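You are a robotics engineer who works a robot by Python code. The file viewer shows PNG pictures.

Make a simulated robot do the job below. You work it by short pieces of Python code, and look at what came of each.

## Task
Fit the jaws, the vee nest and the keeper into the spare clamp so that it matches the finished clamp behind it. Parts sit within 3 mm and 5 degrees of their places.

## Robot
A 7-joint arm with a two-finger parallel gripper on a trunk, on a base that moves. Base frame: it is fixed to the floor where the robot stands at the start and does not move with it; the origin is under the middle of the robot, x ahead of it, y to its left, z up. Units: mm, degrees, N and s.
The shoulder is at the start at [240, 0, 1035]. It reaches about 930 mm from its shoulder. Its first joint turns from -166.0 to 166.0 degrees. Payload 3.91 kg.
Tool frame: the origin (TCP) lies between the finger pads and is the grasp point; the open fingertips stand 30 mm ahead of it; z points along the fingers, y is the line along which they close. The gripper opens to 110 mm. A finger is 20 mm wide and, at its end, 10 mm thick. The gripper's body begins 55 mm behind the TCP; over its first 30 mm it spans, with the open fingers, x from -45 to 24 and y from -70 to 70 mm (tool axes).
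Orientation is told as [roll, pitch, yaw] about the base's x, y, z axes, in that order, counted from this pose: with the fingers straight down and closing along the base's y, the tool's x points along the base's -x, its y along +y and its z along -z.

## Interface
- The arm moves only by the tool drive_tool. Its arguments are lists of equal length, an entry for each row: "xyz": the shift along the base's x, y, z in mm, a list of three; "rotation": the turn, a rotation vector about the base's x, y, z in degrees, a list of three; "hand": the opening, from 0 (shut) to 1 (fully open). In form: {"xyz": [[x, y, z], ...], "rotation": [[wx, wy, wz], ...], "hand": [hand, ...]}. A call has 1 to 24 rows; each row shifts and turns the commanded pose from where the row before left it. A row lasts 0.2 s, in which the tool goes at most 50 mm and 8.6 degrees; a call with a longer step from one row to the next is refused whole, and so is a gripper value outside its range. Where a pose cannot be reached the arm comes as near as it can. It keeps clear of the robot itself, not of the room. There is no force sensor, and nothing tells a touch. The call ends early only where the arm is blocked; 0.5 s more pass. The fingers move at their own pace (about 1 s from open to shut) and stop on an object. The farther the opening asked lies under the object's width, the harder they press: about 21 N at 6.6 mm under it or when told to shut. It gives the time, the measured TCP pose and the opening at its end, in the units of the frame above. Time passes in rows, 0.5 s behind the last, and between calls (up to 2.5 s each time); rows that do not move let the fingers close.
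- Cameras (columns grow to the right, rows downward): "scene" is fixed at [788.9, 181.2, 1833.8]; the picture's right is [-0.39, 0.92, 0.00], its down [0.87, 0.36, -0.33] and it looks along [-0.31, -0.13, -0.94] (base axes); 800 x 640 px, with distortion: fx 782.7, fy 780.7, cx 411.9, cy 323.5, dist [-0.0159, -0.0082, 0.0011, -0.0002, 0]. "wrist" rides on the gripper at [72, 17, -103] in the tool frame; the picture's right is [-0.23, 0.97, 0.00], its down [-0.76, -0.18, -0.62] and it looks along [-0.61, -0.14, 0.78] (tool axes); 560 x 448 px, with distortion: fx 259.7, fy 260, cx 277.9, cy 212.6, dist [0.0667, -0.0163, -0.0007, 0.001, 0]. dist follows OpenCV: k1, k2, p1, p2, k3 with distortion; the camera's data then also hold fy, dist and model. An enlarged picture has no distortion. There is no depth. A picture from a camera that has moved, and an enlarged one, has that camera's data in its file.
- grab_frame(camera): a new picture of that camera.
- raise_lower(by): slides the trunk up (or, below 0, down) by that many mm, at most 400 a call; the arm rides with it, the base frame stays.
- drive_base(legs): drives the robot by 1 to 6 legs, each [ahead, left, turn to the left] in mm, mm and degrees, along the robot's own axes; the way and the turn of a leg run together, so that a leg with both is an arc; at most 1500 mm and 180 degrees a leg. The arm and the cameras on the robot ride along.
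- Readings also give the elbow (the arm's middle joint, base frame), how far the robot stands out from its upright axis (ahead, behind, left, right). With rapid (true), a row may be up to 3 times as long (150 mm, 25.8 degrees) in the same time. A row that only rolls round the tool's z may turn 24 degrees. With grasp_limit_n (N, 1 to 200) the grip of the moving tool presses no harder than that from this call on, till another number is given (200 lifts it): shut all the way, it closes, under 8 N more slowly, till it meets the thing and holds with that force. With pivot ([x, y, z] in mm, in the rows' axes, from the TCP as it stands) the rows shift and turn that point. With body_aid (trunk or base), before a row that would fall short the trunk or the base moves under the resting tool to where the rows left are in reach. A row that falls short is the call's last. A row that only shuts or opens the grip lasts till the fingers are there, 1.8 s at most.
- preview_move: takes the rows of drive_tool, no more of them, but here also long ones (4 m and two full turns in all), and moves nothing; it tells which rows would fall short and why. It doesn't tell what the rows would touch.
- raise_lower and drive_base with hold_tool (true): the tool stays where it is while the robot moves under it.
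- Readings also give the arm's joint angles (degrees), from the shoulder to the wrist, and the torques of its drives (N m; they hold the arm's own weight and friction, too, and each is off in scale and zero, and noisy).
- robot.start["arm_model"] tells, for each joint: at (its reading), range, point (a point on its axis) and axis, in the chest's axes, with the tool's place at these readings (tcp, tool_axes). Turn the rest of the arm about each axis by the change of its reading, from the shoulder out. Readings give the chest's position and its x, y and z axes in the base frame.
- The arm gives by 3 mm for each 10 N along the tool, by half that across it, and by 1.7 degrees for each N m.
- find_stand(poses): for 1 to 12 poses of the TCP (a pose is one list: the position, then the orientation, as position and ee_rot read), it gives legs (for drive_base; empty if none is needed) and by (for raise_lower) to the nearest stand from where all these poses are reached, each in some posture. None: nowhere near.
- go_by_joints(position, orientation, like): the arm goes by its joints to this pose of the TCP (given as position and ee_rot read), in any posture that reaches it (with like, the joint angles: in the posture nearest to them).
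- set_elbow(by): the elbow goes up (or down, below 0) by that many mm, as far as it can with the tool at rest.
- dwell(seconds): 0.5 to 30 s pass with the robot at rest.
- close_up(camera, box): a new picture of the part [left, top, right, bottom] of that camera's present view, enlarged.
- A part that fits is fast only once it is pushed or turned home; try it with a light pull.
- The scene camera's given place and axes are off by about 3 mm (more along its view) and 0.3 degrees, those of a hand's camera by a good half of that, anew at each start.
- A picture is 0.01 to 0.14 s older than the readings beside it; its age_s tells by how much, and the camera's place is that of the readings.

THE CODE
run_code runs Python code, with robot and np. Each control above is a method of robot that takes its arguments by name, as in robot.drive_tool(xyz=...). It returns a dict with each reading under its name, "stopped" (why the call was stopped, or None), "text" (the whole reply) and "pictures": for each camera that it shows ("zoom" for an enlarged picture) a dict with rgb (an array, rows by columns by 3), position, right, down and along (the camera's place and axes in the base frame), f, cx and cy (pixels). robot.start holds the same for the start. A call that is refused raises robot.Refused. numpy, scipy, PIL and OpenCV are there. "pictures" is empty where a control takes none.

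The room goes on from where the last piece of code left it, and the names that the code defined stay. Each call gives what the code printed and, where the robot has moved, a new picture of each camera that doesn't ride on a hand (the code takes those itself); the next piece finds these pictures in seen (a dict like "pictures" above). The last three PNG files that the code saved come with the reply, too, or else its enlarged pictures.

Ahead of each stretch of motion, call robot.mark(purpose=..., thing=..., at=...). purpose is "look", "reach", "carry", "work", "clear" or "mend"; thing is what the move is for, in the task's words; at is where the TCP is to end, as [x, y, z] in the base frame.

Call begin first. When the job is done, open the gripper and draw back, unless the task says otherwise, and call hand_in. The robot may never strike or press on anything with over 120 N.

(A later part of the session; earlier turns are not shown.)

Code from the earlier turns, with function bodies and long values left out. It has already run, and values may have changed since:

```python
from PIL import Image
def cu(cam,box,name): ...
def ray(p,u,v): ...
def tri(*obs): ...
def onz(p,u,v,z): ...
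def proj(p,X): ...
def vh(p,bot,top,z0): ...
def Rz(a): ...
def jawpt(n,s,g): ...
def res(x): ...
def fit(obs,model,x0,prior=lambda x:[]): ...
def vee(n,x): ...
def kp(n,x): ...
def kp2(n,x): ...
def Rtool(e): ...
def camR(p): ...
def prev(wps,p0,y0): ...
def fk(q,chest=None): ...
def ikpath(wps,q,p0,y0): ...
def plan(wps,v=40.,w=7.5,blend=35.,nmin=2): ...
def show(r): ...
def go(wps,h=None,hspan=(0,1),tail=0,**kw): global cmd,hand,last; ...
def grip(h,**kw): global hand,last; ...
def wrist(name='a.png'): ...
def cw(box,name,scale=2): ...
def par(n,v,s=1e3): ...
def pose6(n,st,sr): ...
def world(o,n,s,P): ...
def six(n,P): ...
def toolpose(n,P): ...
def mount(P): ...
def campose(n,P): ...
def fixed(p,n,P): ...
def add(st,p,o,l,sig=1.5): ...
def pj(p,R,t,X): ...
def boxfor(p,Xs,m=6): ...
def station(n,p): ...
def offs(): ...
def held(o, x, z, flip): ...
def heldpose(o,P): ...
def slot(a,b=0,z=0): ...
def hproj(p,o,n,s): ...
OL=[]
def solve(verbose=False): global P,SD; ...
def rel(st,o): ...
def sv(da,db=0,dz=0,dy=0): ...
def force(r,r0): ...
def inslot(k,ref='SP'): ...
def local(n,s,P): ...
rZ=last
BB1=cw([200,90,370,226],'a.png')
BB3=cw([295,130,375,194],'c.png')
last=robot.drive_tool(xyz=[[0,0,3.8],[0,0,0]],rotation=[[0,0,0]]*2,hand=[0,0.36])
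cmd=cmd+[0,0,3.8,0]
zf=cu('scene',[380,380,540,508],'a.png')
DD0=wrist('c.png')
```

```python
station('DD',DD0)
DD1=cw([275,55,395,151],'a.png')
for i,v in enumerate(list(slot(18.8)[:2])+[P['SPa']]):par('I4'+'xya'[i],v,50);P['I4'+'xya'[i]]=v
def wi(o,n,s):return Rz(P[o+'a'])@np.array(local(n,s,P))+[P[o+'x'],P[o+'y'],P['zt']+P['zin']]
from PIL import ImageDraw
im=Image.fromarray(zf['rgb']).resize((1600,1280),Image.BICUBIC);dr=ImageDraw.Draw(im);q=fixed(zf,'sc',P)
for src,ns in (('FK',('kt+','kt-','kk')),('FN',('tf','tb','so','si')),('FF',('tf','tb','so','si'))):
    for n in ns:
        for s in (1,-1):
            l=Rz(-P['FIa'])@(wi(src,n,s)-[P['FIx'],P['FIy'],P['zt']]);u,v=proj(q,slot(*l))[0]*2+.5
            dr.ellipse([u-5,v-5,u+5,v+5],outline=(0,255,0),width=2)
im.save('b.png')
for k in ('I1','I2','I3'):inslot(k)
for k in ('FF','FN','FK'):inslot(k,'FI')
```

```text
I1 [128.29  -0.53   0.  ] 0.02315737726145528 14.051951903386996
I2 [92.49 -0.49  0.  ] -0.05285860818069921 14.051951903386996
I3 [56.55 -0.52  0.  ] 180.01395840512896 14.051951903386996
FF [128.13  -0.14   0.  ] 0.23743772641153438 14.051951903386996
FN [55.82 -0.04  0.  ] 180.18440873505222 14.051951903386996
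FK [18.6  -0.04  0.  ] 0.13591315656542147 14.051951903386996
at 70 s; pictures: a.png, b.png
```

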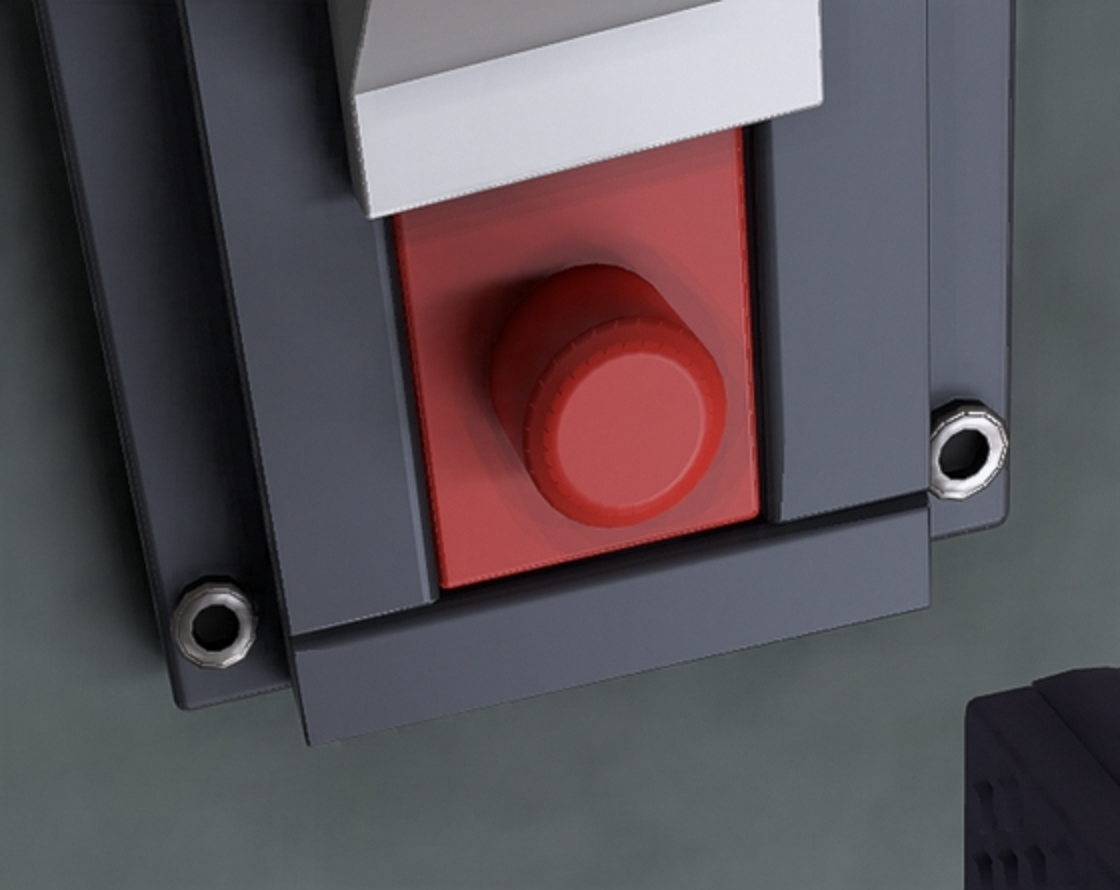

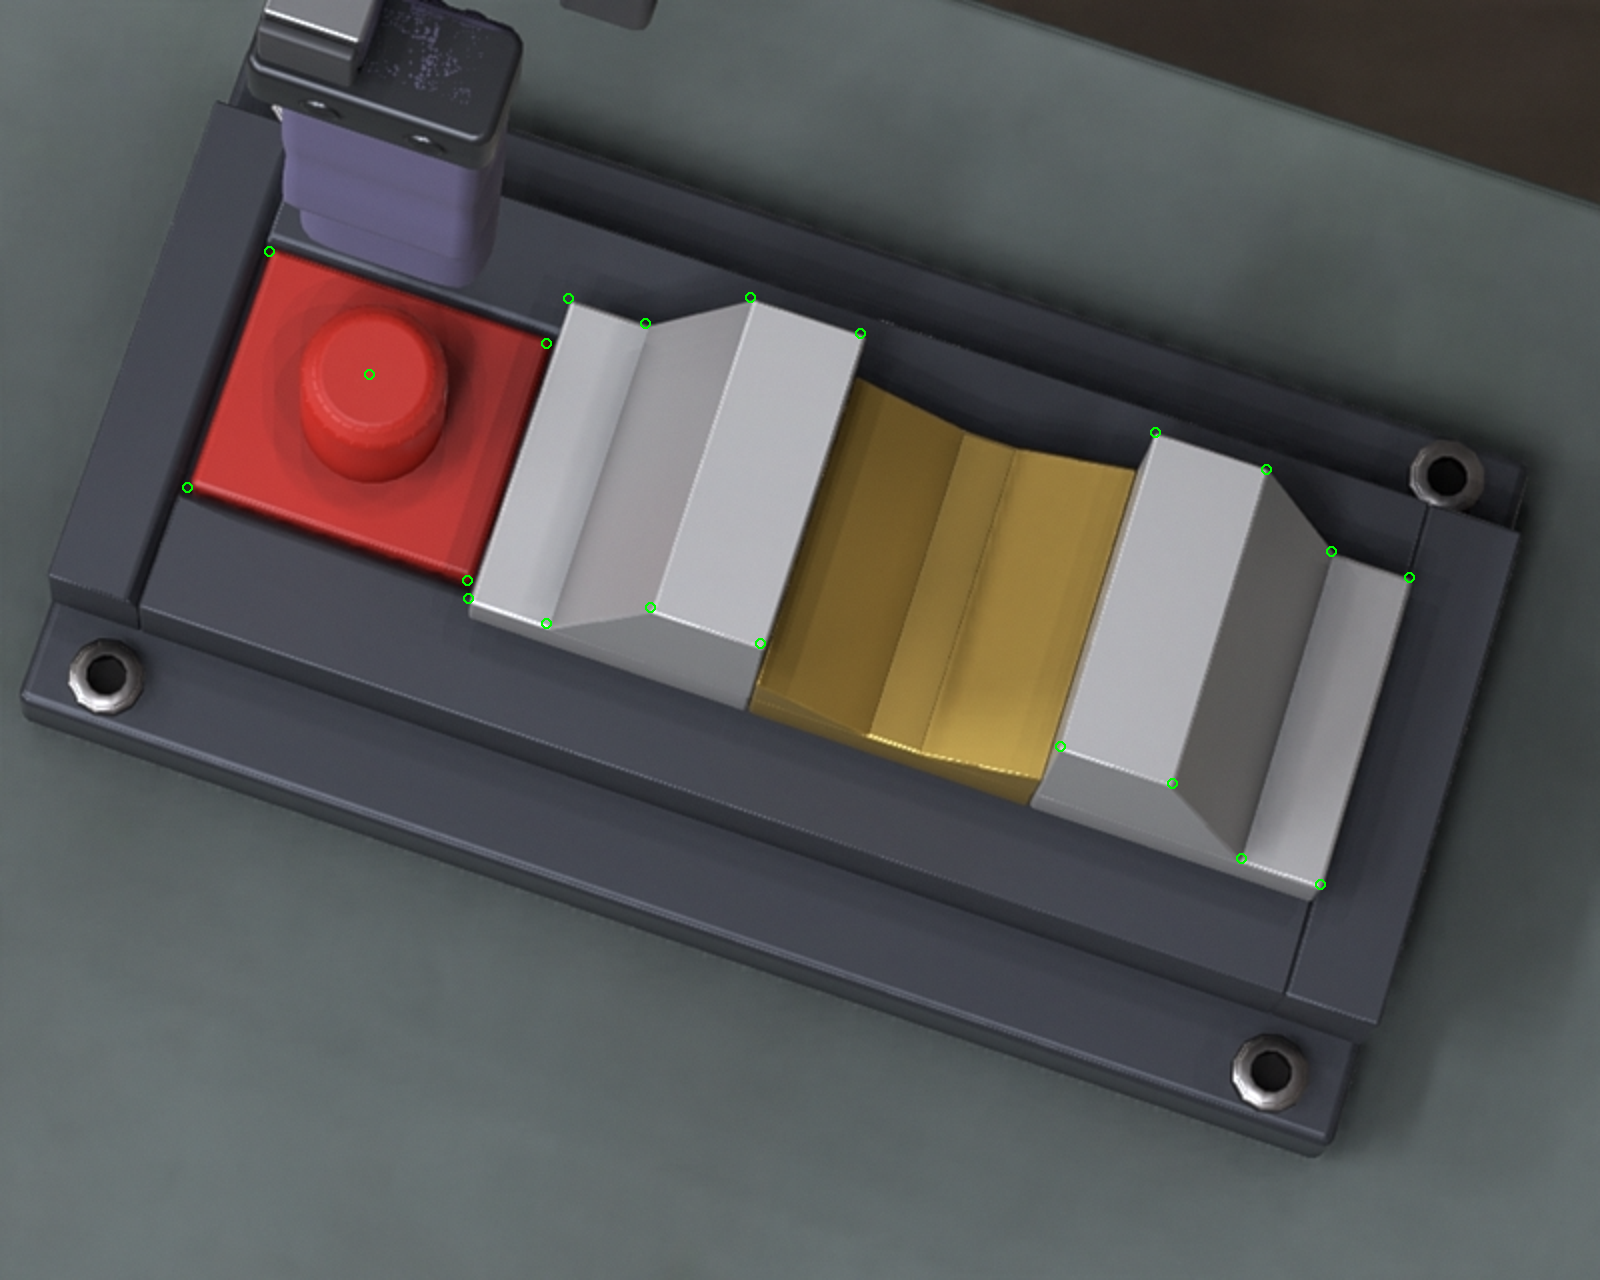

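Request:
hand_in()

```text
Handed in.
```

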